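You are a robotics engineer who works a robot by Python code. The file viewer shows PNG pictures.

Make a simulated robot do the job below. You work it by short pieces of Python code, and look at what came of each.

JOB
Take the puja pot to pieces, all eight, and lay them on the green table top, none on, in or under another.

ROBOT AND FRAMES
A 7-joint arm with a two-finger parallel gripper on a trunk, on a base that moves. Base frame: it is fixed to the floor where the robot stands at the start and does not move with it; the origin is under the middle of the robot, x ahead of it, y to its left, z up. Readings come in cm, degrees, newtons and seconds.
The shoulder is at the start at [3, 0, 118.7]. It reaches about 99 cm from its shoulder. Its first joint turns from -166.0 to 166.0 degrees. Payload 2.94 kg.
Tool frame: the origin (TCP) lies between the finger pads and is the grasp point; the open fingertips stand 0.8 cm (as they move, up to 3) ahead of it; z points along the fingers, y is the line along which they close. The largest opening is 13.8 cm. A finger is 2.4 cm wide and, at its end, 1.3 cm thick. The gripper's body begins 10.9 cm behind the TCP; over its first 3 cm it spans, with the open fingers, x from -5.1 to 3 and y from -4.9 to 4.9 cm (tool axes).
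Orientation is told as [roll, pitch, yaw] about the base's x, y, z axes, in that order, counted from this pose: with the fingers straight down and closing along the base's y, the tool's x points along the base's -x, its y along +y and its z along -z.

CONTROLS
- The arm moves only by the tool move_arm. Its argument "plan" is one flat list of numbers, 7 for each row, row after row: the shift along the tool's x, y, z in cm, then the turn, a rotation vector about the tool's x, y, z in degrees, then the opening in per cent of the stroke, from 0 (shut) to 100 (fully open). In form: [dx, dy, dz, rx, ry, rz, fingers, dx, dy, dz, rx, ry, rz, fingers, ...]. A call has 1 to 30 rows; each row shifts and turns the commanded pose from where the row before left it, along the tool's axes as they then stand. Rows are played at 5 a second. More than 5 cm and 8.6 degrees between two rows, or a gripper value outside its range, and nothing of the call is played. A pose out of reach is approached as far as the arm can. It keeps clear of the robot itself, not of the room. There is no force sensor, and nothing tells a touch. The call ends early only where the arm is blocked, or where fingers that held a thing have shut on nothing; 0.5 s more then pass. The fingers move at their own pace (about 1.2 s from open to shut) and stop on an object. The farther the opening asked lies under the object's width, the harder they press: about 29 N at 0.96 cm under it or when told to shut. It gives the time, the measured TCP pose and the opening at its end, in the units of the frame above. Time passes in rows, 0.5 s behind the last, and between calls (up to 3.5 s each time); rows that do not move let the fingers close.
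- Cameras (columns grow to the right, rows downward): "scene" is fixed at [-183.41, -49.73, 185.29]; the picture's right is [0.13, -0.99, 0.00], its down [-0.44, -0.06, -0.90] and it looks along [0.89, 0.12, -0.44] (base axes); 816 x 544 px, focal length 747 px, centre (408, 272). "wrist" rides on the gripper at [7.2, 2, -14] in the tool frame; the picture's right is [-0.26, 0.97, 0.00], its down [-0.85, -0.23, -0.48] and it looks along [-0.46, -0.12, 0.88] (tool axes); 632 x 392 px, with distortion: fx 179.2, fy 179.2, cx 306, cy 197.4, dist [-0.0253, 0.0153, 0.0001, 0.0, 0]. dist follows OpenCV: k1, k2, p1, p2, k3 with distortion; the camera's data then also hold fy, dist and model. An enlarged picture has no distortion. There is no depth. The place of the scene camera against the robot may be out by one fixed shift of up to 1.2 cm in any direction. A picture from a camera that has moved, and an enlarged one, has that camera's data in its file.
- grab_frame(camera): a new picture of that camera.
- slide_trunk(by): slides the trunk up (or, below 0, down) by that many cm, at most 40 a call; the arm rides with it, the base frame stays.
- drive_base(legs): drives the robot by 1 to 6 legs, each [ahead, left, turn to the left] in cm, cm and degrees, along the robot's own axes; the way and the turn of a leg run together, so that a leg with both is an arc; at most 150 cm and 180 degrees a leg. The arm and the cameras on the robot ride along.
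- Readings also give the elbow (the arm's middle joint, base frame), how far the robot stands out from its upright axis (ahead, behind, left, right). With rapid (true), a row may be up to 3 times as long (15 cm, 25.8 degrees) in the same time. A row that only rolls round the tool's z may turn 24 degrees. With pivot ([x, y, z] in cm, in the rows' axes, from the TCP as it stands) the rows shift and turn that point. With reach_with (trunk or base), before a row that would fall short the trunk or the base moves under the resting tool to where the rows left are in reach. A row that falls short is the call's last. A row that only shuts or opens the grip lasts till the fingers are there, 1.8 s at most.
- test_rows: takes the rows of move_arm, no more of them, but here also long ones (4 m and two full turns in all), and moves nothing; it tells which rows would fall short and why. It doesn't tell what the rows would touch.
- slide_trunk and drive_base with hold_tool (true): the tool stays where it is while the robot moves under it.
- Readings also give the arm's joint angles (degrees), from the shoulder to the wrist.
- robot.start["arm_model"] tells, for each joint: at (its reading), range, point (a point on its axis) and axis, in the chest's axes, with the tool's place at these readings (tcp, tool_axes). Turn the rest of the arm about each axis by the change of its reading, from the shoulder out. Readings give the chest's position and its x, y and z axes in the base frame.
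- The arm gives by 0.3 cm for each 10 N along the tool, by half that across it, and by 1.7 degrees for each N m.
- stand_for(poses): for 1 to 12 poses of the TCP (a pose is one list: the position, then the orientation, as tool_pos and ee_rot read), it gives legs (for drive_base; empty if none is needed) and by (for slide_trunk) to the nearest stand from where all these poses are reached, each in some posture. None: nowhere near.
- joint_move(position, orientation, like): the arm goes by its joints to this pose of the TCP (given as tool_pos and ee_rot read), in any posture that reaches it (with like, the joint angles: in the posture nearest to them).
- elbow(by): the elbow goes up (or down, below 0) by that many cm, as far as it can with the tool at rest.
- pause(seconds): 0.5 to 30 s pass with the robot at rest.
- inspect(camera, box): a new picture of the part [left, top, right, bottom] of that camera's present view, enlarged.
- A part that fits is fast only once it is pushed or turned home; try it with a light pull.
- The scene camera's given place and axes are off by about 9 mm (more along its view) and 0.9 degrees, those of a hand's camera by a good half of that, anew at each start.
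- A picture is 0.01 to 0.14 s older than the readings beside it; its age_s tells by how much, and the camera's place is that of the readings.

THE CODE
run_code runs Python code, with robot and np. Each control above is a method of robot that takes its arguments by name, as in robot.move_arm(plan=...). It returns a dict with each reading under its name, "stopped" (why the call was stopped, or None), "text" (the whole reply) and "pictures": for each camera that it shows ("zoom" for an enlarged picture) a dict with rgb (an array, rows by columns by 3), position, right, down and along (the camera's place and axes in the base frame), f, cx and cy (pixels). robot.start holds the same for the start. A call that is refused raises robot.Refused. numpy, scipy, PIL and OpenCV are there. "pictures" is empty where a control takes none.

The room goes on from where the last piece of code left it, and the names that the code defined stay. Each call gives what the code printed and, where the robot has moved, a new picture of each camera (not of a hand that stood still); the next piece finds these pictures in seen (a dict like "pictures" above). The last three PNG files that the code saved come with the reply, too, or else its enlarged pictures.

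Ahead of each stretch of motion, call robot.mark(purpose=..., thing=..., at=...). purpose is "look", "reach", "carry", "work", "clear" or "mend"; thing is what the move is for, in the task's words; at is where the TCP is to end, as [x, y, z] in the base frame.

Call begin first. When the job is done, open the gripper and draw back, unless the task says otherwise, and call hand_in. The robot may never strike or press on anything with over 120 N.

Request:
begin()

```text
The code runs in /workdir/runs/start0.
time: 0.0
tool_pos: [11.21, -43.5, 113.89]
ee_rot: [0.0, 0.0, 0.0]
grip_width: 13.8
joint angles: [70.0, 12.8, -10.8, 103.0, 2.6, 64.5, -81.7]
elbow: [6.31, -10.73, 153.44]
trunk travel left (down, up): [-40.7, 4.6]
robot x, y, heading: [0.3, 0.07, 0.1]
stands out: [28.3, 28.3, 28.3, 52.8]
chest position: [0.09, 0.02, 118.68]
chest axes: [[1.0, 0.0, 0.0], [0.0, 1.0, 0.0], [0.0, 0.0, 1.0]]
at 0 s; pictures: scene, wrist
```

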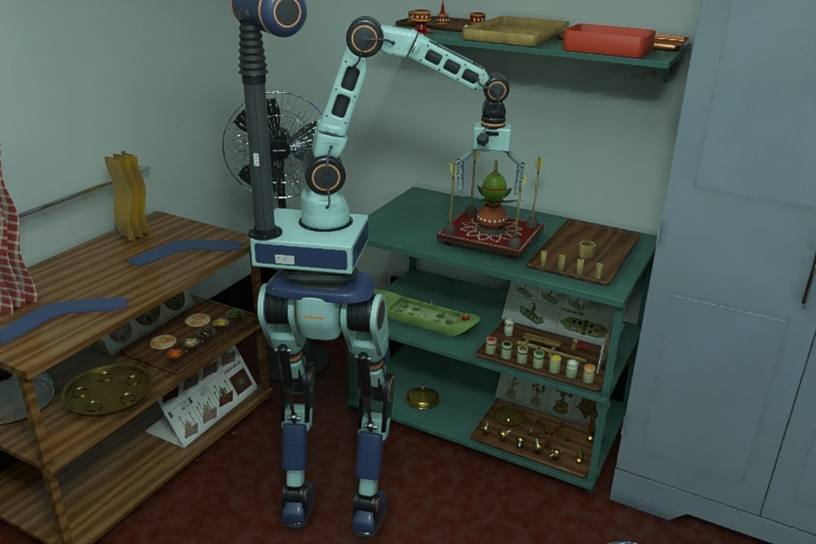

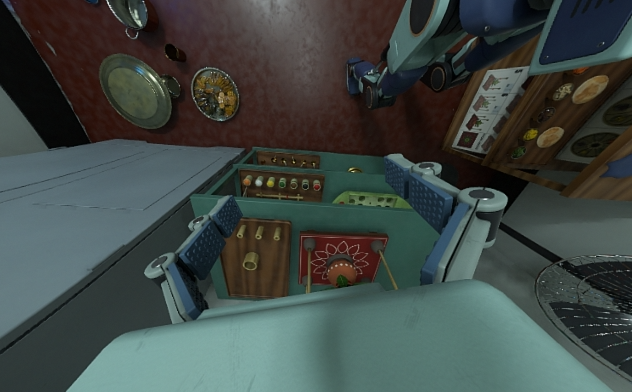

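```python
from PIL import Image
import json
print({k:v for k,v in robot.start.items() if k not in('pictures',)})
for k,p in robot.start['pictures'].items():
    print(k,{a:b for a,b in p.items() if a!='rgb'})
z1=robot.inspect(camera='scene',box=[425,135,565,265])
Image.fromarray(z1['pictures']['zoom']['rgb']).save('z1.png')
z2=robot.inspect(camera='scene',box=[350,130,680,330])
Image.fromarray(z2['pictures']['zoom']['rgb']).save('z2.png')
z3=robot.inspect(camera='wrist',box=[200,190,420,320])
Image.fromarray(z3['pictures']['zoom']['rgb']).save('z3.png')
for z in (z1,z2,z3): print({a:b for a,b in z['pictures']['zoom'].items() if a!='rgb'}, z['pictures']['zoom']['rgb'].shape)
```

```text
{'stopped': None, 'text': 'time: 0.0\ntool_pos: [11.21, -43.5, 113.89]\nee_rot: [0.0, 0.0, 0.0]\ngrip_width: 13.8\njoint angles: [70.0, 12.8, -10.8, 103.0, 2.6, 64.5, -81.7]\nelbow: [6.31, -10.73, 153.44]\ntrunk travel left (down, up): [-40.7, 4.6]\nrobot x, y, heading: [0.3, 0.07, 0.1]\nstands out: [28.3, 28.3, 28.3, 52.8]\nchest position: [0.09, 0.02, 118.68]\nchest axes: [[1.0, 0.0, 0.0], [0.0, 1.0, 0.0], [0.0, 0.0, 1.0]]', 'time': 0.0, 'tool_pos': [11.21, -43.5, 113.89], 'ee_rot': [0.0, 0.0, 0.0], 'grip_width': 13.8, 'joint angles': [70.0, 12.8, -10.8, 103.0, 2.6, 64.5, -81.7], 'elbow': [6.31, -10.73, 153.44], 'trunk travel left (down, up)': [-40.7, 4.6], 'robot x, y, heading': [0.3, 0.07, 0.1], 'stands out': [28.3, 28.3, 28.3, 52.8], 'chest position': [0.09, 0.02, 118.68], 'chest axes': [[1.0, 0.0, 0.0], [0.0, 1.0, 0.0], [0.0, 0.0, 1.0]], 'arm_model': {'at': [70.01, 12.76, -10.8, 102.97, 2.63, 64.5, -81.68], 'range': [[-164.0, 164.0], [-84.0, 118.0], [-147.0, 147.0], [2.0, 147.0], [-164.0, 164.0], [-115.0, 115.0], [-172.0, 172.0]], 'point': [[3.0, 0.0, -14.0], [3.0, 0.0, 0.0], [3.82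, -2.24, 10.53], [6.24, -10.77, 34.37], [8.07, -22.21, 32.63], [11.18, -43.47, 22.39], [11.18, -43.47, 15.39]], 'axis': [[0.0, 0.0, -1.0], [0.9397, 0.3419, 0.0], [0.0755, -0.2076, 0.9753], [0.9856, 0.1641, -0.0414], [0.1307, -0.8931, -0.4305], [0.9895, 0.1448, 0.0], [0.0, -0.0001, -1.0]], 'slides': [False, False, False, False, False, False, False], 'tcp': [11.18, -43.47, -4.81], 'tool_axes': [[-1.0, 0.0, 0.0], [0.0, 1.0, -0.0001], [0.0, -0.0001, -1.0]]}}
scene {'position': array([-183.41,  -49.73,  185.29]), 'right': array([ 0.1284, -0.9917,  0.    ]), 'down': array([-0.4385, -0.0568, -0.8969]), 'along': array([ 0.8895,  0.1152, -0.4421]), 'f': 747.3, 'cx': 408.0, 'cy': 272.0, 'age_s': 0.092}
wrist {'position': array([  3.98, -41.58, 127.95]), 'right': array([ 2.626e-01,  9.649e-01, -3.000e-04]), 'down': array([ 0.849 , -0.2309,  0.4754]), 'along': array([ 0.4587, -0.1252, -0.8798]), 'f': 179.2, 'cx': 306.0, 'cy': 197.4, 'fy': 179.2, 'dist': array([-0.0253,  0.0153,  0.0001,  0.    ,  0.    ]), 'model': 'radial', 'age_s': 0.069}
{'position': array([-183.41,  -49.73,  185.29]), 'right': array([ 0.1284, -0.9917,  0.    ]), 'down': array([-0.4385, -0.0568, -0.8969]), 'along': array([ 0.8895,  0.1152, -0.4421]), 'f': 3127.2, 'cx': 43.9, 'cy': 573.3, 'age_s': 0.092} (544, 816, 3)
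{'position': array([-183.41,  -49.73,  185.29]), 'right': array([ 0.1284, -0.9917,  0.    ]), 'down': array([-0.4385, -0.0568, -0.8969]), 'along': array([ 0.8895,  0.1152, -0.4421]), 'f': 1847.9, 'cx': 143.4, 'cy': 375.9, 'age_s': 0.092} (544, 816, 3)
{'position': array([  3.98, -41.58, 127.95]), 'right': array([ 2.626e-01,  9.649e-01, -3.000e-04]), 'down': array([ 0.849 , -0.2309,  0.4754]), 'along': array([ 0.4587, -0.1252, -0.8798]), 'f': 509.5, 'cx': 304.4, 'cy': 29.2, 'age_s': 0.069} (389, 632, 3)
at 0 s; pictures: z1.png, z2.png, z3.png
```

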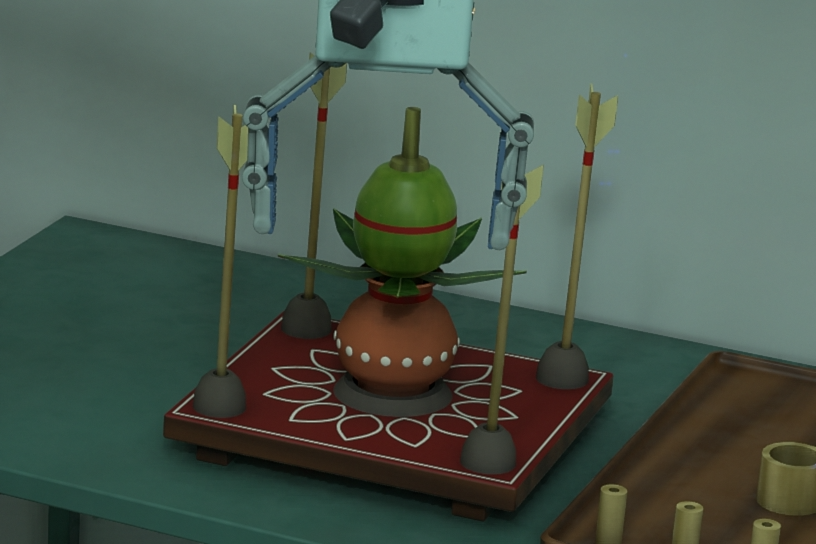

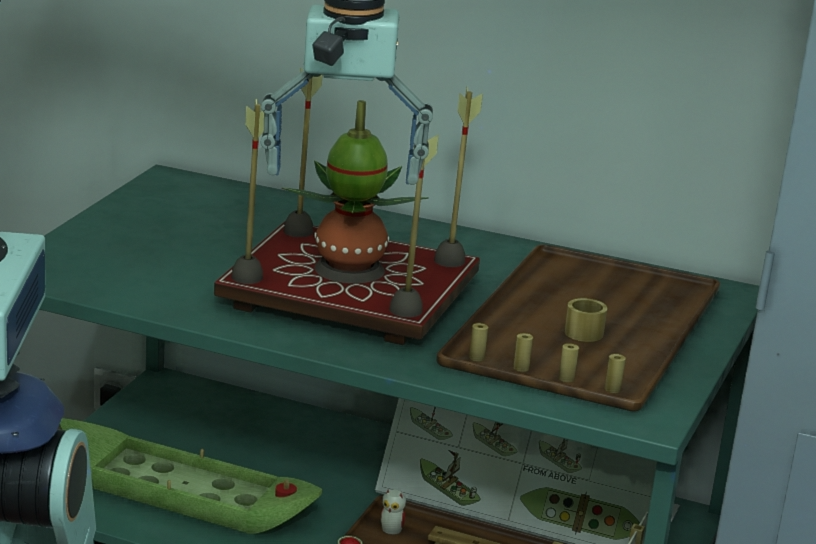

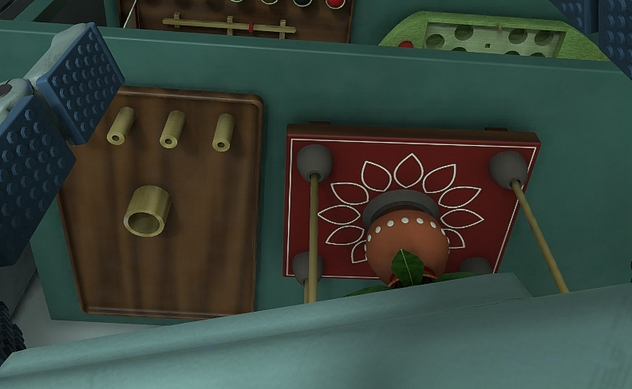

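```python
z1=robot.inspect(camera='scene',box=[140,340,270,455])
Image.fromarray(z1['pictures']['zoom']['rgb']).save('z1.png')
z2=robot.inspect(camera='wrist',box=[440,60,545,165])
Image.fromarray(z2['pictures']['zoom']['rgb']).resize((1264,784),Image.LANCZOS).save('z2.png')
z3=robot.inspect(camera='scene',box=[470,270,620,400])
Image.fromarray(z3['pictures']['zoom']['rgb']).save('z3.png')
```

```text
at 0 s; pictures: z1.png, z2.png, z3.png
```

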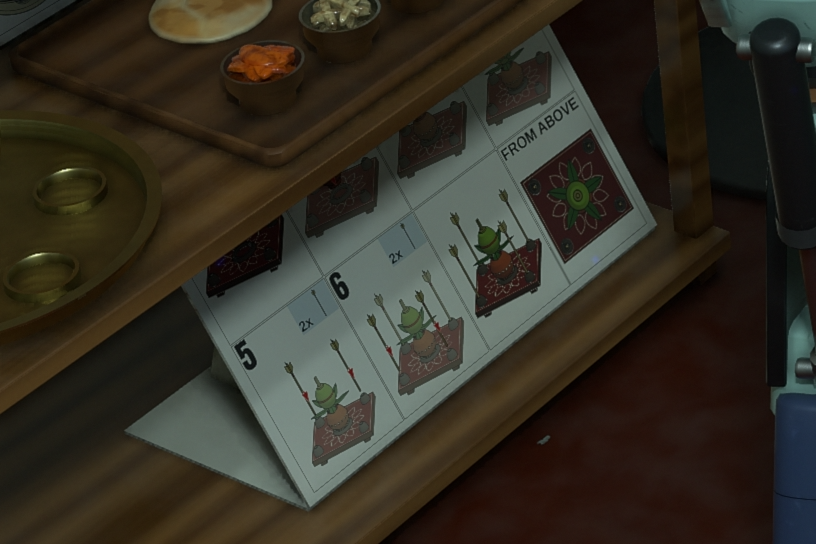

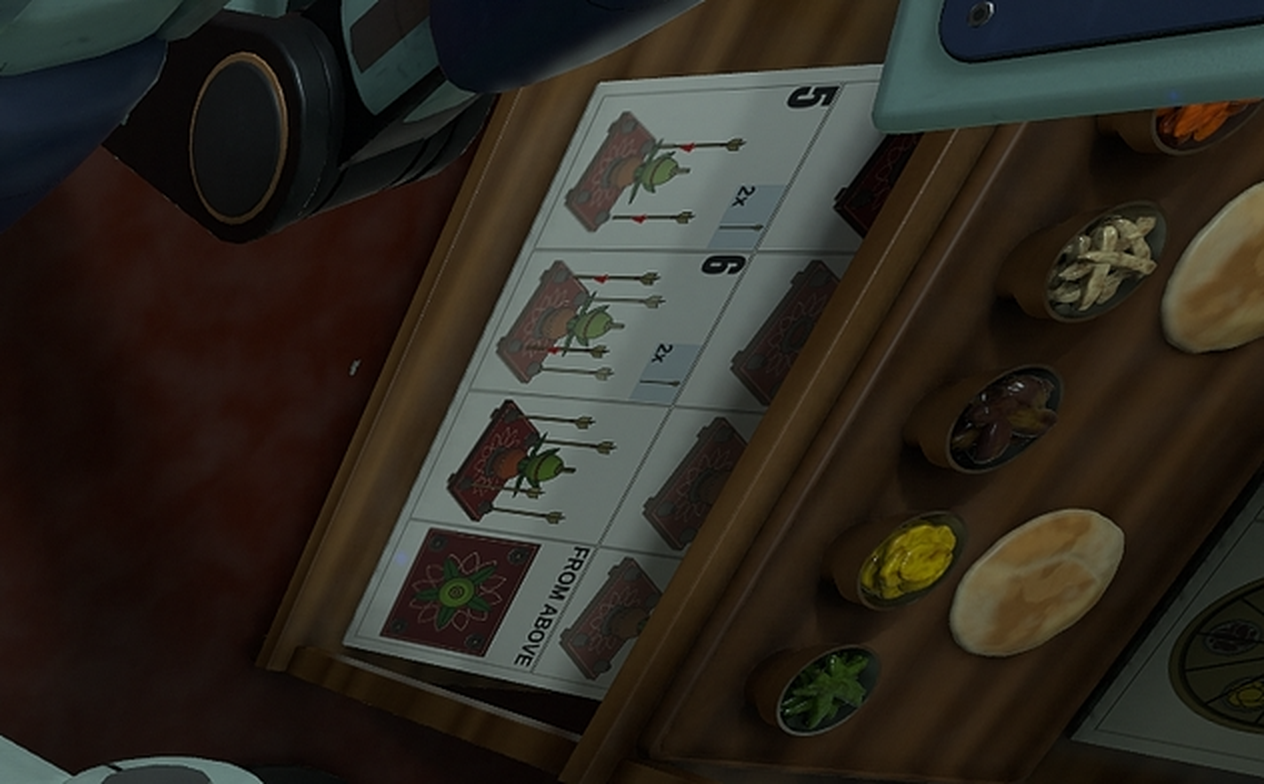

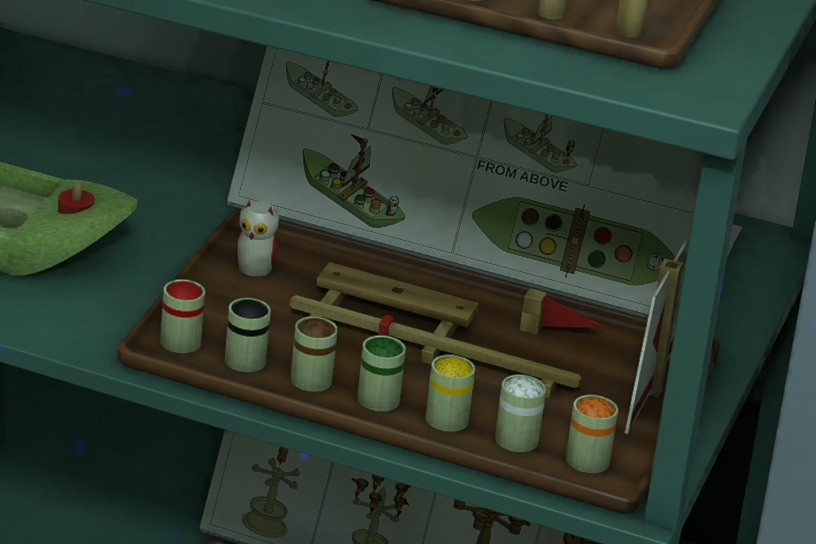

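```python
import cv2
from scipy.spatial.transform import Rotation as Rot
np.set_printoptions(precision=2,suppress=True)
def ray(c,u,v):
    if 'dist' in c and c.get('dist') is not None:
        K=np.array([[c['f'],0,c['cx']],[0,c.get('fy',c['f']),c['cy']],[0,0,1]])
        x,y=cv2.undistortPoints(np.array([[[u,v]]],float),K,np.array(c['dist']))[0,0]
    else:
        x,y=(u-c['cx'])/c['f'],(v-c['cy'])/c['f']
    d=x*np.array(c['right'])+y*np.array(c['down'])+np.array(c['along'])
    return np.array(c['position'],float),d/np.linalg.norm(d)
def onz(c,u,v,z):
    o,d=ray(c,u,v); return o+d*(z-o[2])/d[2]
def tri(*obs):
    A=np.zeros((3,3));b=np.zeros(3);rs=[]
    for c,u,v in obs:
        o,d=ray(c,u,v);M=np.eye(3)-np.outer(d,d);A+=M;b+=M@o;rs.append((o,M))
    p=np.linalg.solve(A,b)
    return p,[round(float(np.linalg.norm(M@(p-o))),2) for o,M in rs]
def proj(c,p):
    q=np.array(p,float)-c['position']
    x,y,z=q@c['right'],q@c['down'],q@c['along']
    x=x/z;y=y/z
    if c.get('dist') is not None:
        k1,k2,p1,p2,k3=c['dist'];r2=x*x+y*y;s=1+k1*r2+k2*r2*r2+k3*r2**3
        x,y=x*s+2*p1*x*y+p2*(r2+2*x*x),y*s+p1*(r2+2*y*y)+2*p2*x*y
    return np.array([c['cx']+c['f']*x,c['cy']+c.get('fy',c['f'])*y]).T
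def zoom(cam,box,name=None,scale=1):
    z=robot.inspect(camera=cam,box=[float(b) for b in box])['pictures']['zoom']
    if name:
        im=Image.fromarray(z['rgb'])
        if scale!=1: im=im.resize((im.width*scale,im.height*scale),Image.LANCZOS)
        im.save(name)
    return z
S1=zoom('scene',[425,135,565,265]);S2=zoom('scene',[350,130,680,330]);W1=zoom('wrist',[200,190,420,320])
S0=robot.start['pictures']['scene'];W0=robot.start['pictures']['wrist']
print('near right',tri((S1,517,487),(W1,287,137)))
print('near left',tri((S1,165,415),(W1,541,143)))
print('mound NR top',tri((S1,492,428),(W1,315,176)))
print('mound NL top',tri((S1,221,373),(W1,515,183)))
print('cup top',tri((S2,587,305),(W1,144,223)))
print('holder top',tri((S2,480,326),(W1,221,145)))
print('holder top',tri((S2,524,336),(W1,168,143)))
print('tray corner',tri((S2,441,360),(W1,261,98)))
zoom('scene',[190,345,265,400],'z1.png')
S3=zoom('scene',[340,175,460,265],'z2.png')
W2=zoom('wrist',[300,190,460,300],'z3.png',2)
```

```text
near right (array([ 41.58, -55.86,  82.47]), [2.15, 2.15])
near left (array([ 43.28, -28.86,  87.79]), [1.3, 1.3])
mound NR top (array([ 45.12, -53.59,  85.86]), [2.26, 2.26])
mound NL top (array([ 44.52, -32.9 ,  91.07]), [1.49, 1.49])
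cup top (array([ 53.1 , -78.9 ,  80.75]), [2.03, 2.03])
holder top (array([ 40.81, -63.47,  82.76]), [2.1, 2.1])
holder top (array([ 39.33, -69.41,  82.26]), [1.9, 1.9])
tray corner (array([ 37.75, -58.24,  79.21]), [2.33, 2.33])
at 0 s; pictures: z1.png, z2.png, z3.png
```

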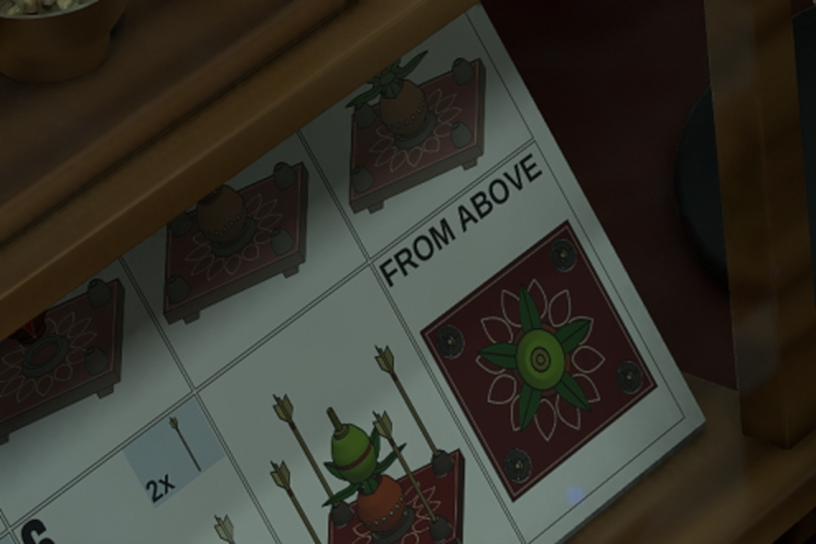

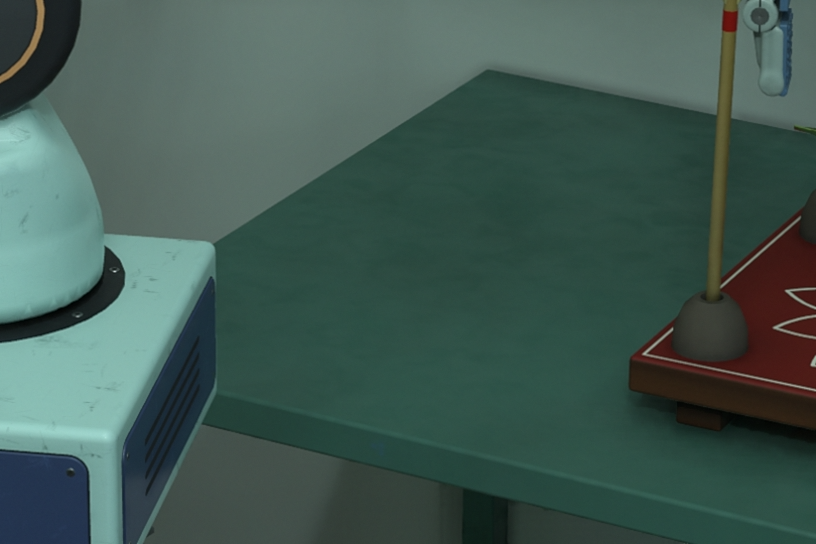

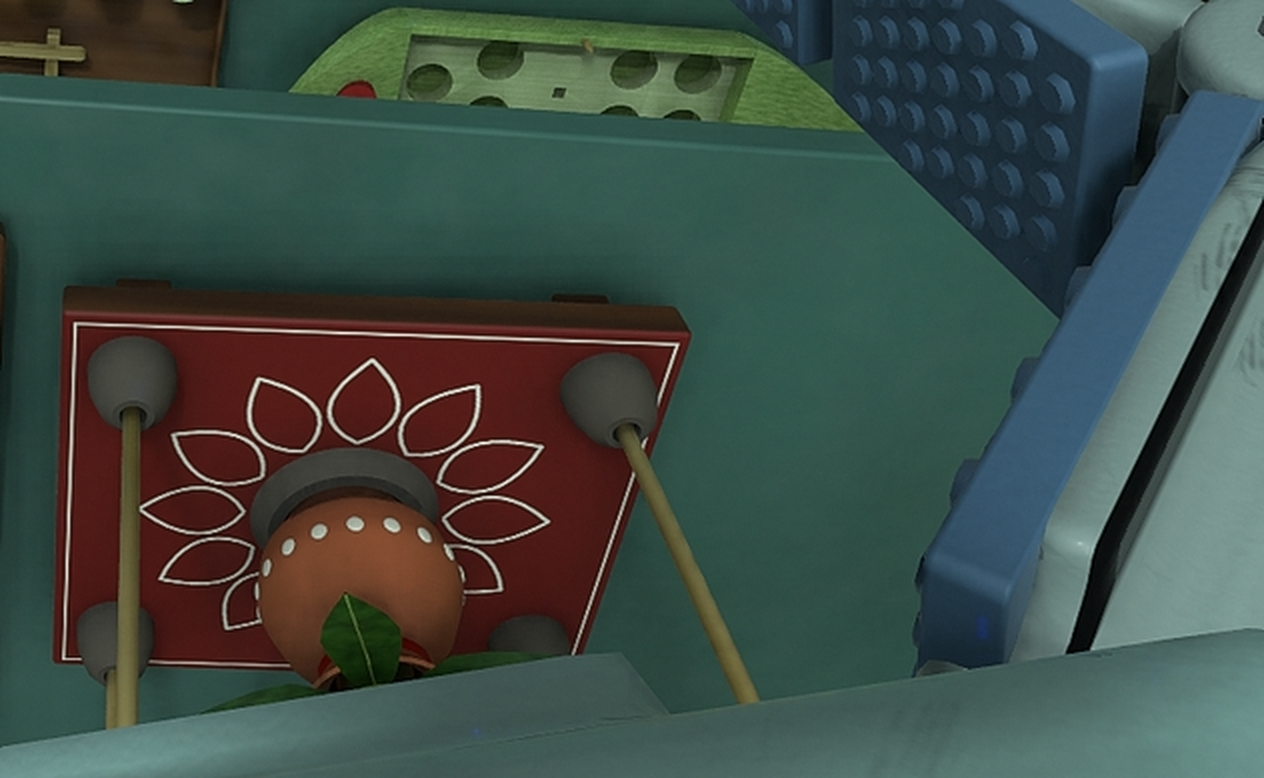

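```python
for p in ([11.21,-43.5,113.09],[11.21,-43.5+7.55,113.09],[11.21,-43.5-7.55,113.09],[3.98,-41.58,127.95]):
    print(proj(S1,p))
print(proj(S0,[3.09,0,118.68]),proj(S0,[6.31,-10.73,153.44]),proj(S0,[11.27,-43.45,141.07]))
S4=zoom('scene',[440,60,560,200],'z1.png',2)
S5=zoom('scene',[290,10,420,210],'z2.png',2)
S6=zoom('scene',[465,150,525,240],'z3.png',2)
for c in (S4,S5,S6): print(c['f'],c['cx'],c['cy'])
```

```text
[329.81 255.06]
[215.28 249.91]
[445.3  260.25]
[302.84  67.61]
[313.71 179.6 ] [350.89  45.25] [480.51  94.05]
2903.8 50.5 823.8
2032.7 552.2 712.6
4517.1 -117.9 737.4
at 0 s; pictures: z1.png, z2.png, z3.png
```

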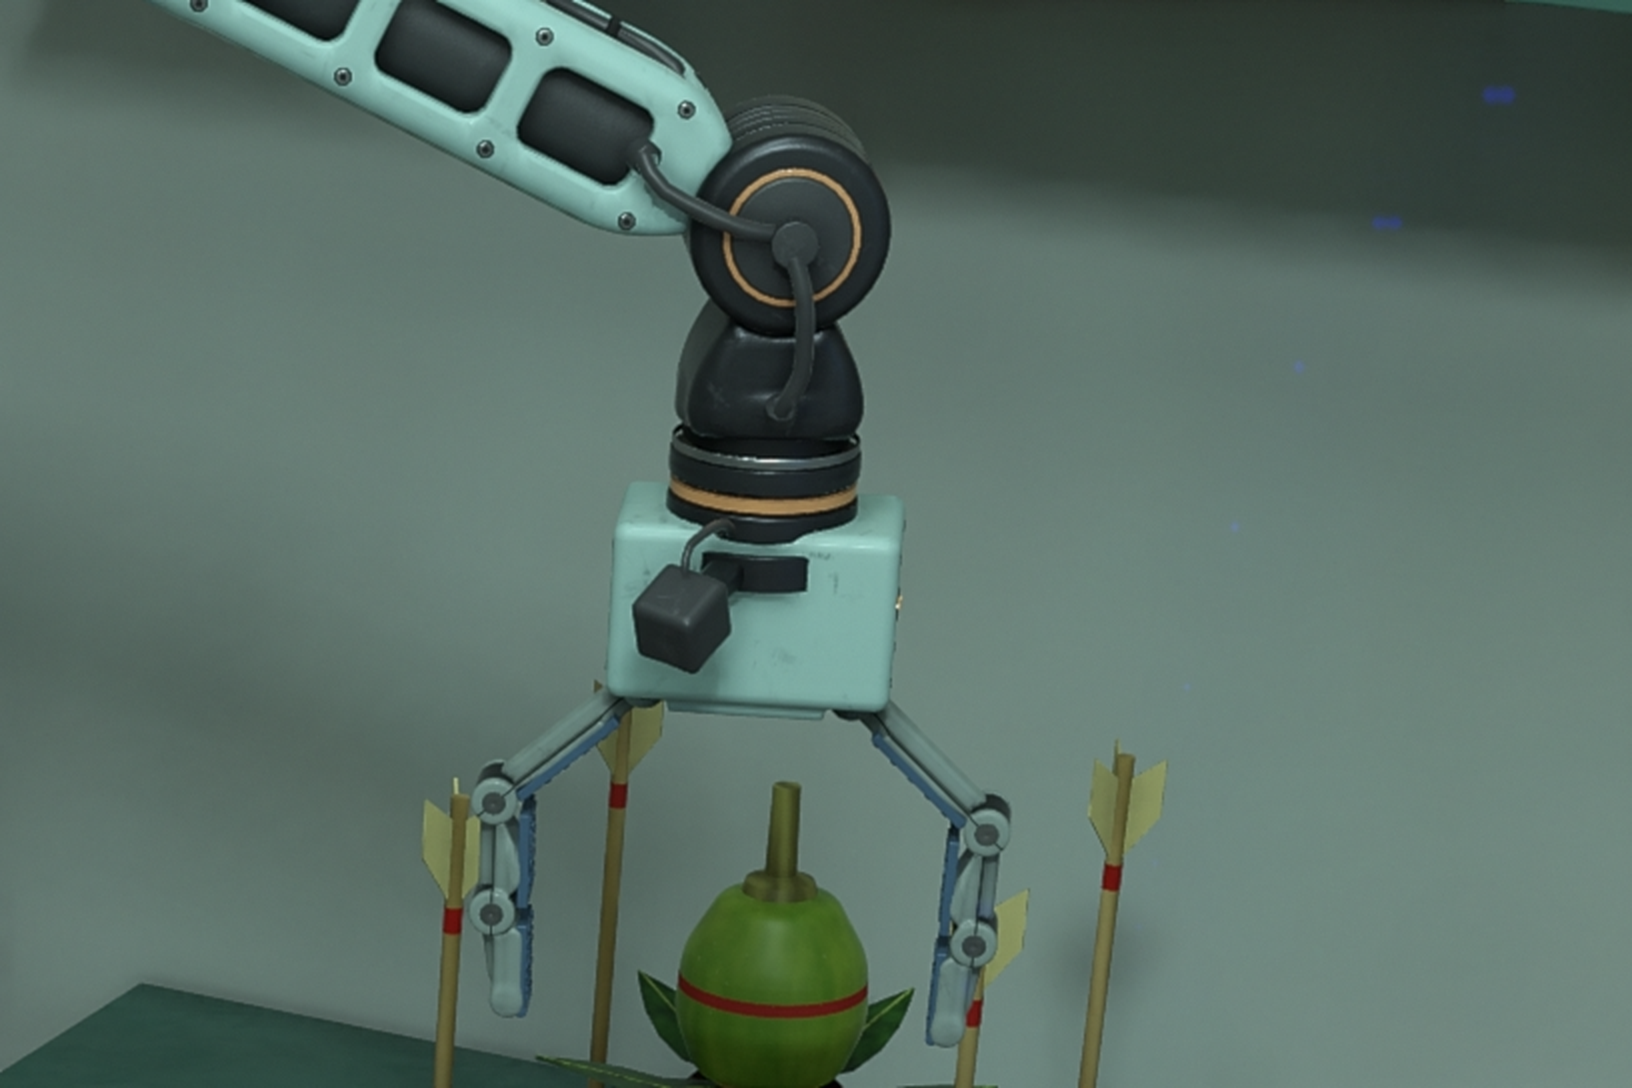

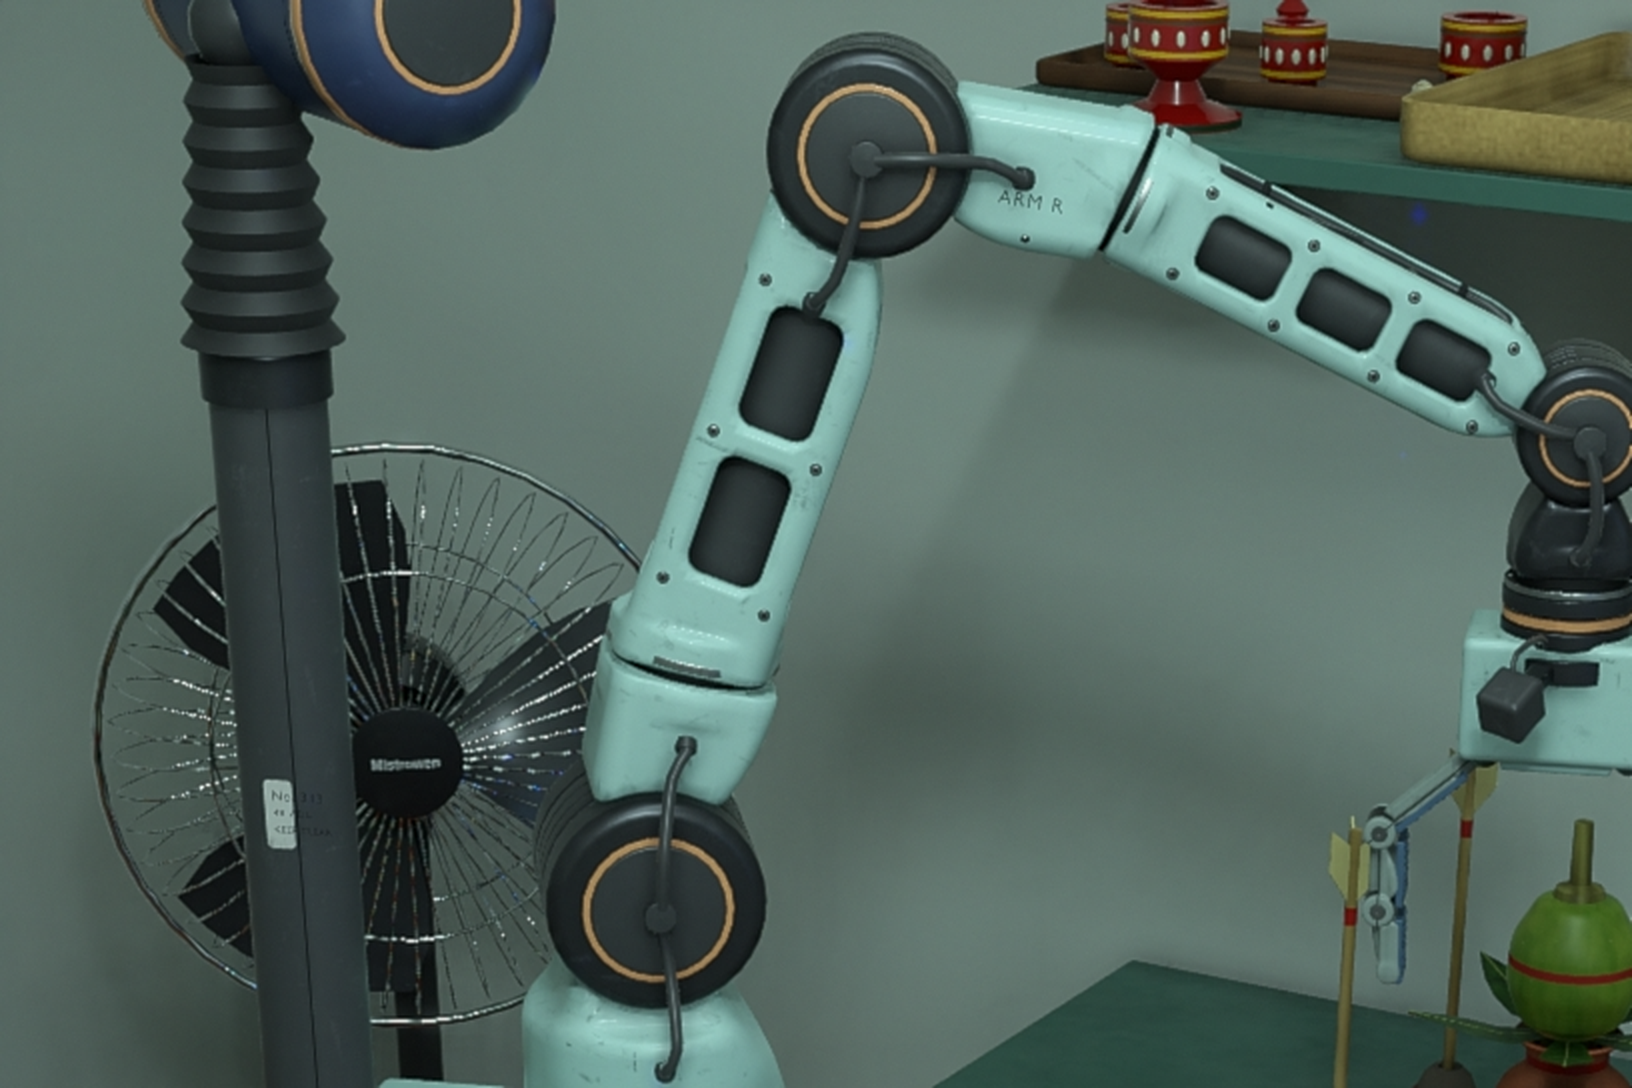

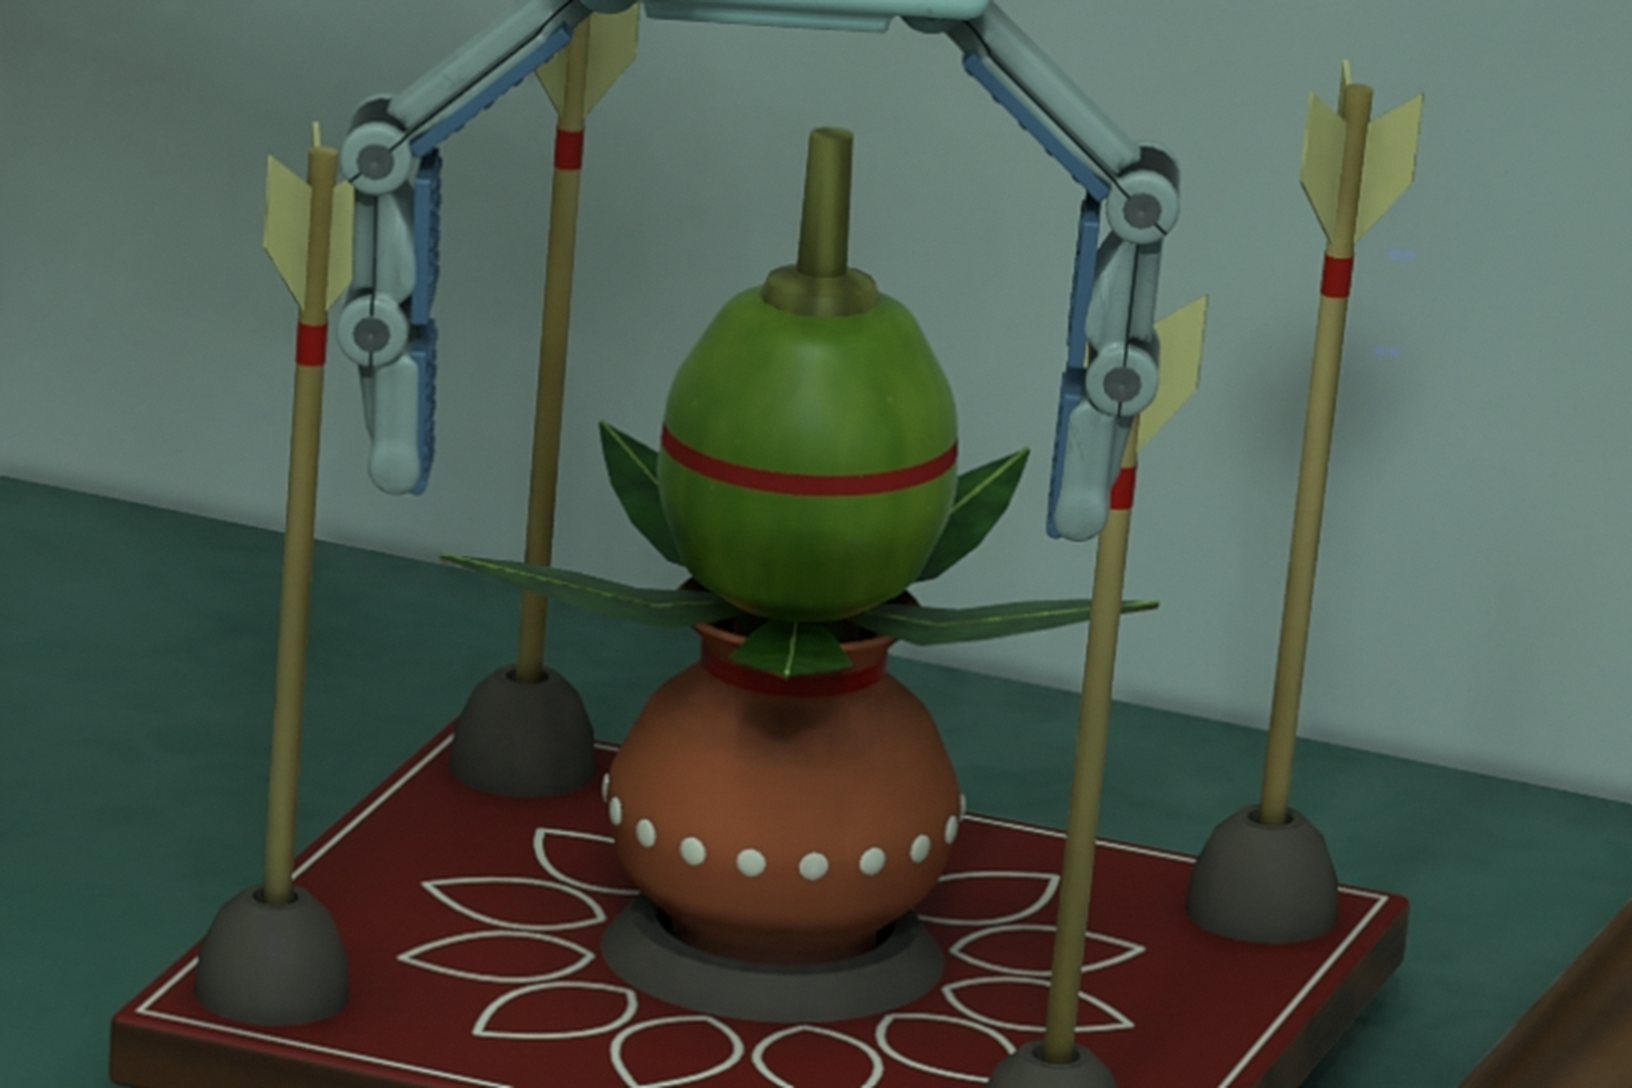

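```python
from scipy.optimize import least_squares
R0=np.diag([-1.,1,-1])
def Rof(rot): return Rot.from_euler('xyz',rot,degrees=True).as_matrix()@R0
def rotof(R): return Rot.from_matrix(R@R0.T).as_euler('xyz',degrees=True)
CAL={'s':np.zeros(6),'w':np.zeros(6)}
def iss(c): return c['position'][0]<-150
def fix(c,cal=None):
    cal=cal or CAL
    k=cal['s'] if iss(c) else cal['w']
    M=np.array([c['right'],c['down'],c['along']]).T
    M2=M@Rot.from_rotvec(np.radians(k[:3])).as_matrix()
    d={a:b for a,b in c.items()}
    d['position']=np.array(c['position'])+M@k[3:]
    d['right'],d['down'],d['along']=M2.T
    return d
PAR={} # name -> (value, prior mean, sigma)
def par(n,v,s=100.):
    v=np.atleast_1d(np.array(v,float));PAR[n]=[v.copy(),v.copy(),np.ones(len(v))*s]
par('s',np.zeros(6),np.array([.9,.9,.9,1,1,1.5]));par('w',np.zeros(6),np.array([.4,.4,.4,.35,.35,.4]))
par('stand',[52,-42,84,-10]) # x y z yaw
par('line',[12,12]);par('petal',[9]);par('hub',[5,5,4],1.5);par('mound',[10,10,4])
def st(P,x,y,z=0):
    s=P['stand'];a=np.radians(s[3]);return np.array([s[0]+x*np.cos(a)-y*np.sin(a),s[1]+x*np.sin(a)+y*np.cos(a),s[2]+z])
OBS=[]
def ob(c,u,v,fn,sc=1,sig=1.0,tag=''): OBS.append((c,(u+.5)/sc-.5 if sc!=1 else u,(v+.5)/sc-.5 if sc!=1 else v,fn,sig,tag))
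def petal(k): return lambda P: st(P,-P['petal'][0]*np.cos(np.radians(30*k)),P['petal'][0]*np.sin(np.radians(30*k)))
def corner(i,j): return lambda P: st(P,i*P['line'][0],j*P['line'][1])
def mound(i,j): return lambda P: st(P,i*P['mound'][0],j*P['mound'][1],P['mound'][2])
def free(n,g=None):
    if n not in PAR: par(n,g)
    return lambda P:P[n]
for k,uv in {0:(372,359),1:(480,385),2:(543,447),3:(550,521),4:(502,591),-1:(259,378),-2:(173,434),-3:(141,509),-4:(160,579),-5:(226,628)}.items(): ob(W2,*uv,petal(k),2,tag='Wp%d'%k)
for k,uv in {4:(539,831),3:(424,884),2:(400,958),1:(475,1033),-3:(1133,1024),-4:(1143,948),-5:(1058,877)}.items(): ob(S6,*uv,petal(k),2,1.5,tag='Sp%d'%k)
ob(S1,346,439,petal(0));ob(S1,417,446,petal(-1))
ob(W2,75,324,corner(-1,-1),2);ob(W2,680,344,corner(-1,1),2);ob(W2,64,658,corner(1,-1),2)
ob(S6,138,1011,corner(-1,1),2,1.5);ob(S6,1386,898,corner(1,-1),2,1.5);ob(S1,511,481,corner(-1,-1))
ob(S6,277,895,mound(-1,1),2,1.5);ob(S6,528,676,mound(1,1),2,1.5);ob(S6,1272,817,mound(1,-1),2,1.5);ob(S6,1056,1054,mound(-1,-1),2,1.5)
ob(W2,132,412,mound(-1,-1),2,2);ob(W2,627,432,mound(-1,1),2,2)
am=robot.start['arm_model'];ch=np.array(robot.start['chest position'])
def hub(j,i): return lambda P: ch+np.array(am['point'][j])-P['hub'][i]*np.array(am['axis'][j])
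ob(S5,658,909,hub(1,0),2,2,'sh');ob(S5,866,156,hub(3,1),2,2,'el');ob(S4,792,237,hub(5,2),2,2,'wr')
ob(S6,428,486,lambda P:np.array([11.21,-43.5+6.9,113.09]),2,3,'ftl');ob(S6,1050,530,lambda P:np.array([11.21,-43.5-6.9,113.09]),2,3,'ftr')
ob(S2,587,305,free('cup',[50,-78,84]));ob(W1,144,223,free('cup'))
ob(S2,480,326,free('h1',[40,-63,84]));ob(W1,221,146,free('h1'))
def solve(show=True):
    names=list(PAR);idx=np.cumsum([0]+[len(PAR[n][0]) for n in names])
    def un(x): return {n:x[idx[i]:idx[i+1]] for i,n in enumerate(names)}
    def res(x):
        P=un(x);r=[];cache={}
        for c,u,v,fn,sig,tag in OBS:
            if id(c) not in cache: cache[id(c)]=fix(c,P)
            r.extend((proj(cache[id(c)],fn(P))-[u,v])/sig)
        for n in names: r.extend((P[n]-PAR[n][1])/PAR[n][2])
        return np.array(r)
    s=least_squares(res,np.concatenate([PAR[n][0] for n in names]),loss='soft_l1',f_scale=2)
    P=un(s.x);sd=un(np.sqrt(np.diag(np.linalg.pinv(s.jac.T@s.jac))))
    for n in names:
        PAR[n][0]=P[n].copy()
        if show: print(n,P[n],'+-',sd[n])
    CAL['s']=P['s'];CAL['w']=P['w']
    r=s.fun[:2*len(OBS)].reshape(-1,2)
    print('rms',np.sqrt((r**2).mean()),[(i,OBS[i][5],r[i].round(1)) for i in range(len(OBS)) if np.abs(r[i]).max()>2.5])
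    return P
P=solve()
```

```text
s [-0.25 -0.68 -1.37 -0.09  0.41  3.13] +- [0.15 0.22 0.16 0.8  0.55 0.59]
w [-0.51 -0.34 -0.11 -0.05  0.16 -0.17] +- [0.23 0.21 0.24 0.25 0.31 0.34]
stand [ 57.83 -43.91  82.59 -17.48] +- [0.58 0.23 0.31 0.27]
line [12.26 14.29] +- [0.1  0.07]
petal [10.69] +- [0.05]
hub [4.72 4.29 3.08] +- [0.62 1.2  0.61]
mound [ 9.51 11.45  2.98] +- [0.1  0.06 0.05]
cup [ 49.79 -75.72  83.31] +- [0.62 0.28 0.36]
h1 [ 39.88 -61.6   83.62] +- [0.56 0.22 0.35]
rms 0.3883020429093463 []
at 0 s; pictures: none, as the robot has not moved
```

```python
def onvert(c,u,v,xy):
    o,d=ray(fix(c),u,v);t=((np.array(xy[:2])-o[:2])@d[:2])/(d[:2]@d[:2]);p=o+t*d
    n=np.array([-d[1],d[0]]);n/=np.linalg.norm(n)
    return p[2].round(2),((p[:2]-xy[:2])@n).round(2)
M={k:mound(*k)(P) for k in [(-1,1),(1,1),(1,-1),(-1,-1)]}
print(M)
C=P['stand'][:2]
print('NL top',onvert(S6,322/2,150/2,M[(-1,1)]),'band',onvert(S6,311/2,340/2,M[(-1,1)]),'vane',onvert(S6,268/2,157/2,M[(-1,1)]))
print('FR top',onvert(S6,1358/2,90/2,M[(1,-1)]),'band',onvert(S6,1336/2,273/2,M[(1,-1)]),'vane',onvert(S6,1423/2,94/2,M[(1,-1)]))
print('FL band',onvert(S6,568/2,145/2,M[(1,1)]))
print('shaft',onvert(S6,1272/2,700/2,M[(1,-1)]),onvert(S6,1299/2,700/2,M[(1,-1)]))
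for n,uv in dict(stemtop=(832,133),stemL=(810,135),stembase=(822,272),stembL=(797,272),capL=(762,295),bandL=(662,432),bandR=(957,445),leafL=(440,556),leafR=(1160,604),rimL=(679,590),rimR=(921,605),neckL=(701,655),neckR=(887,665),bellyL=(608,790),bellyR=(960,805),ringL=(601,945),ringR=(944,965)).items():
    print(n,onvert(S6,uv[0]/2,uv[1]/2,C))
# stand's foot
print('edge',onvert(S1,165,415,st(P,-13,15)),onvert(S1,165,437,st(P,-13,15)))
print('foot',tri((fix(S1),196,459),(fix(W2),607/2,297/2)),tri((fix(S1),485,519),(fix(W2),117/2,280/2)),tri((fix(S1),451,512),(fix(W2),172/2,282/2)))
def tost(p):
    s=P['stand'];a=np.radians(s[3]);d=np.array(p[:2])-s[:2];return np.array([d[0]*np.cos(a)+d[1]*np.sin(a),-d[0]*np.sin(a)+d[1]*np.cos(a)])
for zt in (79.2,):
  for n,(c,u,v) in dict(BL=(S3,488,70),L=(S3,218,243),F=(S3,218,393),F2=(S3,816,518),B=(S3,790,130),FR=(S2,675,450),Fw=(W2,0,95/2),Fw2=(W2,880/2,158/2),tray=(S2,441,362),trayb=(S2,541,248)).items():
    p=onz(fix(c),u,v,zt);print(n,p,tost(p))
```

```text
{(-1, 1): array([ 52.2 , -30.13,  85.57]), (1, 1): array([ 70.34, -35.85,  85.57]), (1, -1): array([ 63.47, -57.69,  85.57]), (-1, -1): array([ 45.32, -51.97,  85.57])}
NL top (np.float64(107.32), np.float64(-0.35)) band (np.float64(101.95), np.float64(-0.29)) vane (np.float64(107.07), np.float64(1.09))
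FR top (np.float64(107.23), np.float64(-0.43)) band (np.float64(101.93), np.float64(-0.32)) vane (np.float64(107.26), np.float64(-2.2))
FL band (np.float64(102.0), np.float64(-0.26))
shaft (np.float64(89.12), np.float64(0.3)) (np.float64(89.19), np.float64(-0.46))
stemtop (np.float64(106.87), np.float64(-0.01))
stemL (np.float64(106.78), np.float64(0.58))
stembase (np.float64(102.9), np.float64(-0.01))
stembL (np.float64(102.86), np.float64(0.67))
capL (np.float64(102.15), np.float64(1.58))
bandL (np.float64(98.03), np.float64(4.07))
bandR (np.float64(98.16), np.float64(-4.05))
leafL (np.float64(94.12), np.float64(10.03))
leafR (np.float64(93.99), np.float64(-9.98))
rimL (np.float64(93.4), np.float64(3.32))
rimR (np.float64(93.39), np.float64(-3.41))
neckL (np.float64(91.5), np.float64(2.59))
neckR (np.float64(91.54), np.float64(-2.6))
bellyL (np.float64(87.29), np.float64(4.95))
bellyR (np.float64(87.51), np.float64(-4.93))
ringL (np.float64(82.54), np.float64(4.87))
ringR (np.float64(82.6), np.float64(-4.85))
edge (np.float64(82.51), np.float64(-0.26)) (np.float64(80.57), np.float64(-0.32))
foot (array([ 50.44, -28.59,  78.61]), [0.02, 0.02]) (array([ 42.85, -52.08,  78.82]), [0.01, 0.01]) (array([ 43.67, -49.44,  78.82]), [0.02, 0.02])
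BL [103.73 -10.14  79.2 ] [33.63 46.  ]
L [70.17  1.64 79.2 ] [-1.91 47.15]
F [48.2  -2.76 79.2 ] [-21.55  36.36]
F2 [ 38.04 -37.41  79.2 ] [-20.84   0.26]
B [ 96.28 -31.11  79.2 ] [32.83 23.76]
FR [ 18.42 -84.5   79.2 ] [-25.39 -50.55]
Fw [ 30.89 -54.35  79.2 ] [-22.56 -18.05]
Fw2 [ 44.77 -15.9   79.2 ] [-20.87  22.79]
tray [ 37.4  -56.94  79.2 ] [-15.57 -18.56]
trayb [ 79.2  -71.36  79.2 ] [ 28.62 -19.76]
at 0 s; pictures: none, as the robot has not moved
```

```python
S7=zoom('scene',[570,10,710,100],'z1.png')
S8=zoom('scene',[520,210,650,295],'z2.png')
W3=zoom('wrist',[120,130,520,340],'z3.png',2)
print(S7['f'],S7['cx'],S7['cy'])
AT=np.array(am['at']);PT=np.array(am['point']);AX=np.array(am['axis']);RG=np.array(am['range'])
def fk(q,chp=ch,yaw=0):
    R=np.eye(3);t=np.zeros(3);pts=[]
    for i in range(7):
        pts.append(R@PT[i]+t)
        Ri=Rot.from_rotvec(AX[i]/np.linalg.norm(AX[i])*np.radians(q[i]-AT[i])).as_matrix()
        t=t+R@(PT[i]-Ri@PT[i]);R=R@Ri
    B=Rot.from_euler('z',yaw,degrees=True).as_matrix()
    return B@(R@np.array(am['tcp'])+t)+chp,B@R@np.array(am['tool_axes']).T,np.array(pts)@B.T+chp
def ik(p,R,q0=AT,chp=ch,yaw=0):
    def r(q):
        a,b,_=fk(q,chp,yaw);return np.r_[a-p,30*Rot.from_matrix(b@R.T).as_rotvec(),0.002*(q-q0),0.003*q[2]]
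    s=least_squares(r,np.clip(q0,RG[:,0]+.1,RG[:,1]-.1),bounds=(RG[:,0],RG[:,1]));return s.x,np.linalg.norm(s.fun[:6])
def Rt(az,dip,roll=0):
    # fingers point to azimuth az, dip degrees below the horizontal
    return Rot.from_euler('z',az,degrees=True).as_matrix()@Rot.from_euler('y',dip-90,degrees=True).as_matrix()@R0@Rot.from_euler('z',roll,degrees=True).as_matrix()
for chp in (ch,np.array([5,-3,118.7]),np.array([7,-3,118.7]),np.array([12,-6,118.7])):
  print('chest',chp,tost(chp))
  for dip in (20,30):
    for k,az in (((-1,1),-32),((-1,-1),-45),((1,1),-18),((1,-1),-20)):
        R=Rt(az,dip);p=np.r_[M[k][:2],99]-2.2*R[:,2]
        print(dip,k,*ik(p-5*R[:,2],R,chp=chp),ik(p,R,chp=chp)[1].round(2))
    for y in (21,40):
        R=Rt(-20,dip+90);p=st(P,-2,y,-2.5)-2.2*R[:,2]
        print(dip,'place',y,*ik(p,R,chp=chp))
```

```text
4355.8 -944.2 1536.8
chest [  0.09   0.02 118.68] [-68.27  24.56]
20 (-1, 1) [ 46.2   37.11  15.32 147.     1.46 -73.07  -9.69] 0.23408053101931184 0.0
20 (-1, -1) [ 71.26  40.21  16.18 130.65 -10.78 -57.77  -8.82] 0.002047162293634216 0.0
20 (1, 1) [ 56.51  48.7   25.76 111.87 -17.51 -42.73 -12.48] 0.0017568501158858932 0.0
20 (1, -1) [  55.49   55.11   -2.56   87.47  124.8    44.65 -146.42] 0.0032711995643113423 0.0
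20 place 21 [21.07 92.82 -2.43 11.07  1.99 93.16 -1.51] 2.3087399991928077
20 place 40 [ 6.63 92.65 -0.12 11.06  4.72 91.72 13.03] 3.1740180220567353
30 (-1, 1) [ 45.05  25.34  14.78 144.91   4.51 -49.78  -8.18] 0.002418818515746859 0.0
30 (-1, -1) [ 71.36  32.71  17.78 127.49  -7.91 -37.68  -7.62] 0.0020303573881955725 0.0
30 (1, 1) [ 58.91  44.62  31.19 108.08  -8.64 -24.29 -19.29] 0.0020615906692046247 0.0
30 (1, -1) [  56.53   51.42    1.22   83.41  105.16   31.05 -128.26] 0.0039051779783820994 0.0
30 place 21 [21.25 93.3   0.35 11.03 -0.98 98.   -1.19] 6.061716593582922
30 place 40 [ 7.76 93.14  2.77 11.03  3.8  96.45 12.85] 6.836045468619751
chest [  5.   -3.  118.7] [-62.68  23.15]
20 (-1, 1) [ 23.54  41.64  -6.64 147.     2.16 -78.79   4.89] 5.6492967767201385 0.66
20 (-1, -1) [ 76.08  38.02  15.68 139.72 -15.39 -64.02  -8.91] 0.002133927922841444 0.0
20 (1, 1) [ 57.01  44.23  23.97 123.2  -17.46 -50.3  -11.99] 0.001774352549230062 0.0
20 (1, -1) [  56.74   49.99   -4.4    99.82  127.35   50.98 -152.39] 0.0031037053026540416 0.0
20 place 21 [18.63 78.82 -5.1  41.46  4.91 79.86 -2.23] 0.003579860798697362
20 place 40 [ 3.8  84.72 -3.28 28.94  8.49 85.8  13.27] 0.007127865241813866
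30 (-1, 1) [ 29.28  21.41  -1.61 147.     1.22 -45.06   0.3 ] 4.19229787119487 0.0
30 (-1, -1) [ 74.34  28.5   15.8  137.02 -13.72 -43.25  -4.24] 0.002032550519540726 0.0
30 (1, 1) [ 58.21  38.16  27.62 119.88 -12.3  -31.37 -12.88] 0.0019255059293061254 0.0
30 (1, -1) [  55.68   45.32   -3.57   96.56  113.4    37.37 -137.58] 0.0036668133434860713 0.0
30 place 21 [ 20.15  94.53  -2.66  11.09   2.42 102.07  -0.67] 1.854453271544694
30 place 40 [  5.65  94.21   0.23  11.06   7.18 100.1   14.31] 2.966618155161565
chest [  7.   -3.  118.7] [-60.77  23.75]
20 (-1, 1) [  30.96   43.82  -12.66  147.    164.     82.89 -172.  ] 7.405048973509438 2.22
20 (-1, -1) [ 79.76  37.76  15.79 141.29 -18.86 -64.75  -8.98] 0.0020938135481433752 0.0
20 (1, 1) [ 59.07  43.24  23.88 126.21 -19.32 -51.99 -11.66] 0.0017683591986472468 0.0
20 (1, -1) [  58.87   49.1    -4.18  101.99  125.98   52.48 -153.2 ] 0.003035213281049208 0.0
20 place 21 [18.66 74.3  -5.52 51.23  5.13 74.67 -3.33] 0.002454423027057044
20 place 40 [ 3.34 77.87 -3.82 43.42  9.08 78.32 11.84] 0.003456906586077197
30 (-1, 1) [  -5.23   26.23  -42.11  147.    163.55   45.12 -154.91] 5.698562534421457 1.47
30 (-1, -1) [ 77.39  27.8   15.58 138.74 -17.57 -44.16  -3.01] 0.002015300895681307 0.0
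30 (1, 1) [  21.74   34.56  -16.98  123.02  149.08   42.15 -156.53] 0.0044131653417898535 0.0
30 (1, -1) [  57.55   44.21   -3.54   98.95  112.89   38.92 -138.91] 0.0035572066435335084 0.0
30 place 21 [ 20.61  94.88  -3.68  11.33   3.13 103.22  -1.34] 0.4589746760642787
30 place 40 [  5.64  94.64  -1.15  11.11   8.44 101.52  13.98] 1.4873411460103796
chest [ 12.   -6.  118.7] [-55.1   22.39]
20 (-1, 1) [  31.03   67.02  -16.09  147.    164.    115.   -172.  ] 11.5033522552887 7.54
20 (-1, -1) [ 84.09  37.17  11.2  147.   -27.96 -69.85  -7.87] 1.1050159556552346 0.0
20 (1, 1) [  30.09   37.83   -9.34  136.62  157.83   66.51 -172.  ] 0.0036144715661824076 0.0
20 (1, -1) [  61.75   45.09   -5.1   112.4   125.67   57.98 -158.23] 0.0029412698186905267 0.0
20 place 21 [16.4  64.84 -6.23 72.41  6.31 63.11 -3.91] 0.0014061719364015656
20 place 40 [ 0.06 67.75 -4.3  65.58 10.85 66.34 11.56] 0.0018106163779249196
30 (-1, 1) [ 13.45  13.82 -24.79 147.   -19.52 -30.1   17.53] 10.727389120356111 6.86
30 (-1, -1) [ 81.74  24.44  12.7  147.   -24.97 -49.53  -1.05] 0.050739031324058104 0.0
30 (1, 1) [  23.86   29.65  -14.89  133.91  152.15   46.93 -163.23] 0.004376556817047113 0.0
30 (1, -1) [109.49  61.69  62.15 110.    -5.9   -6.72 -59.08] 0.0025497422021309056 0.0
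30 place 21 [17.6  74.79 -5.41 54.3   5.07 81.12 -2.55] 0.0023179754944164716
30 place 40 [ 2.42 78.81 -3.04 45.34 11.06 85.11 12.4 ] 0.0033831488885645218
at 0 s; pictures: z1.png, z2.png, z3.png
```

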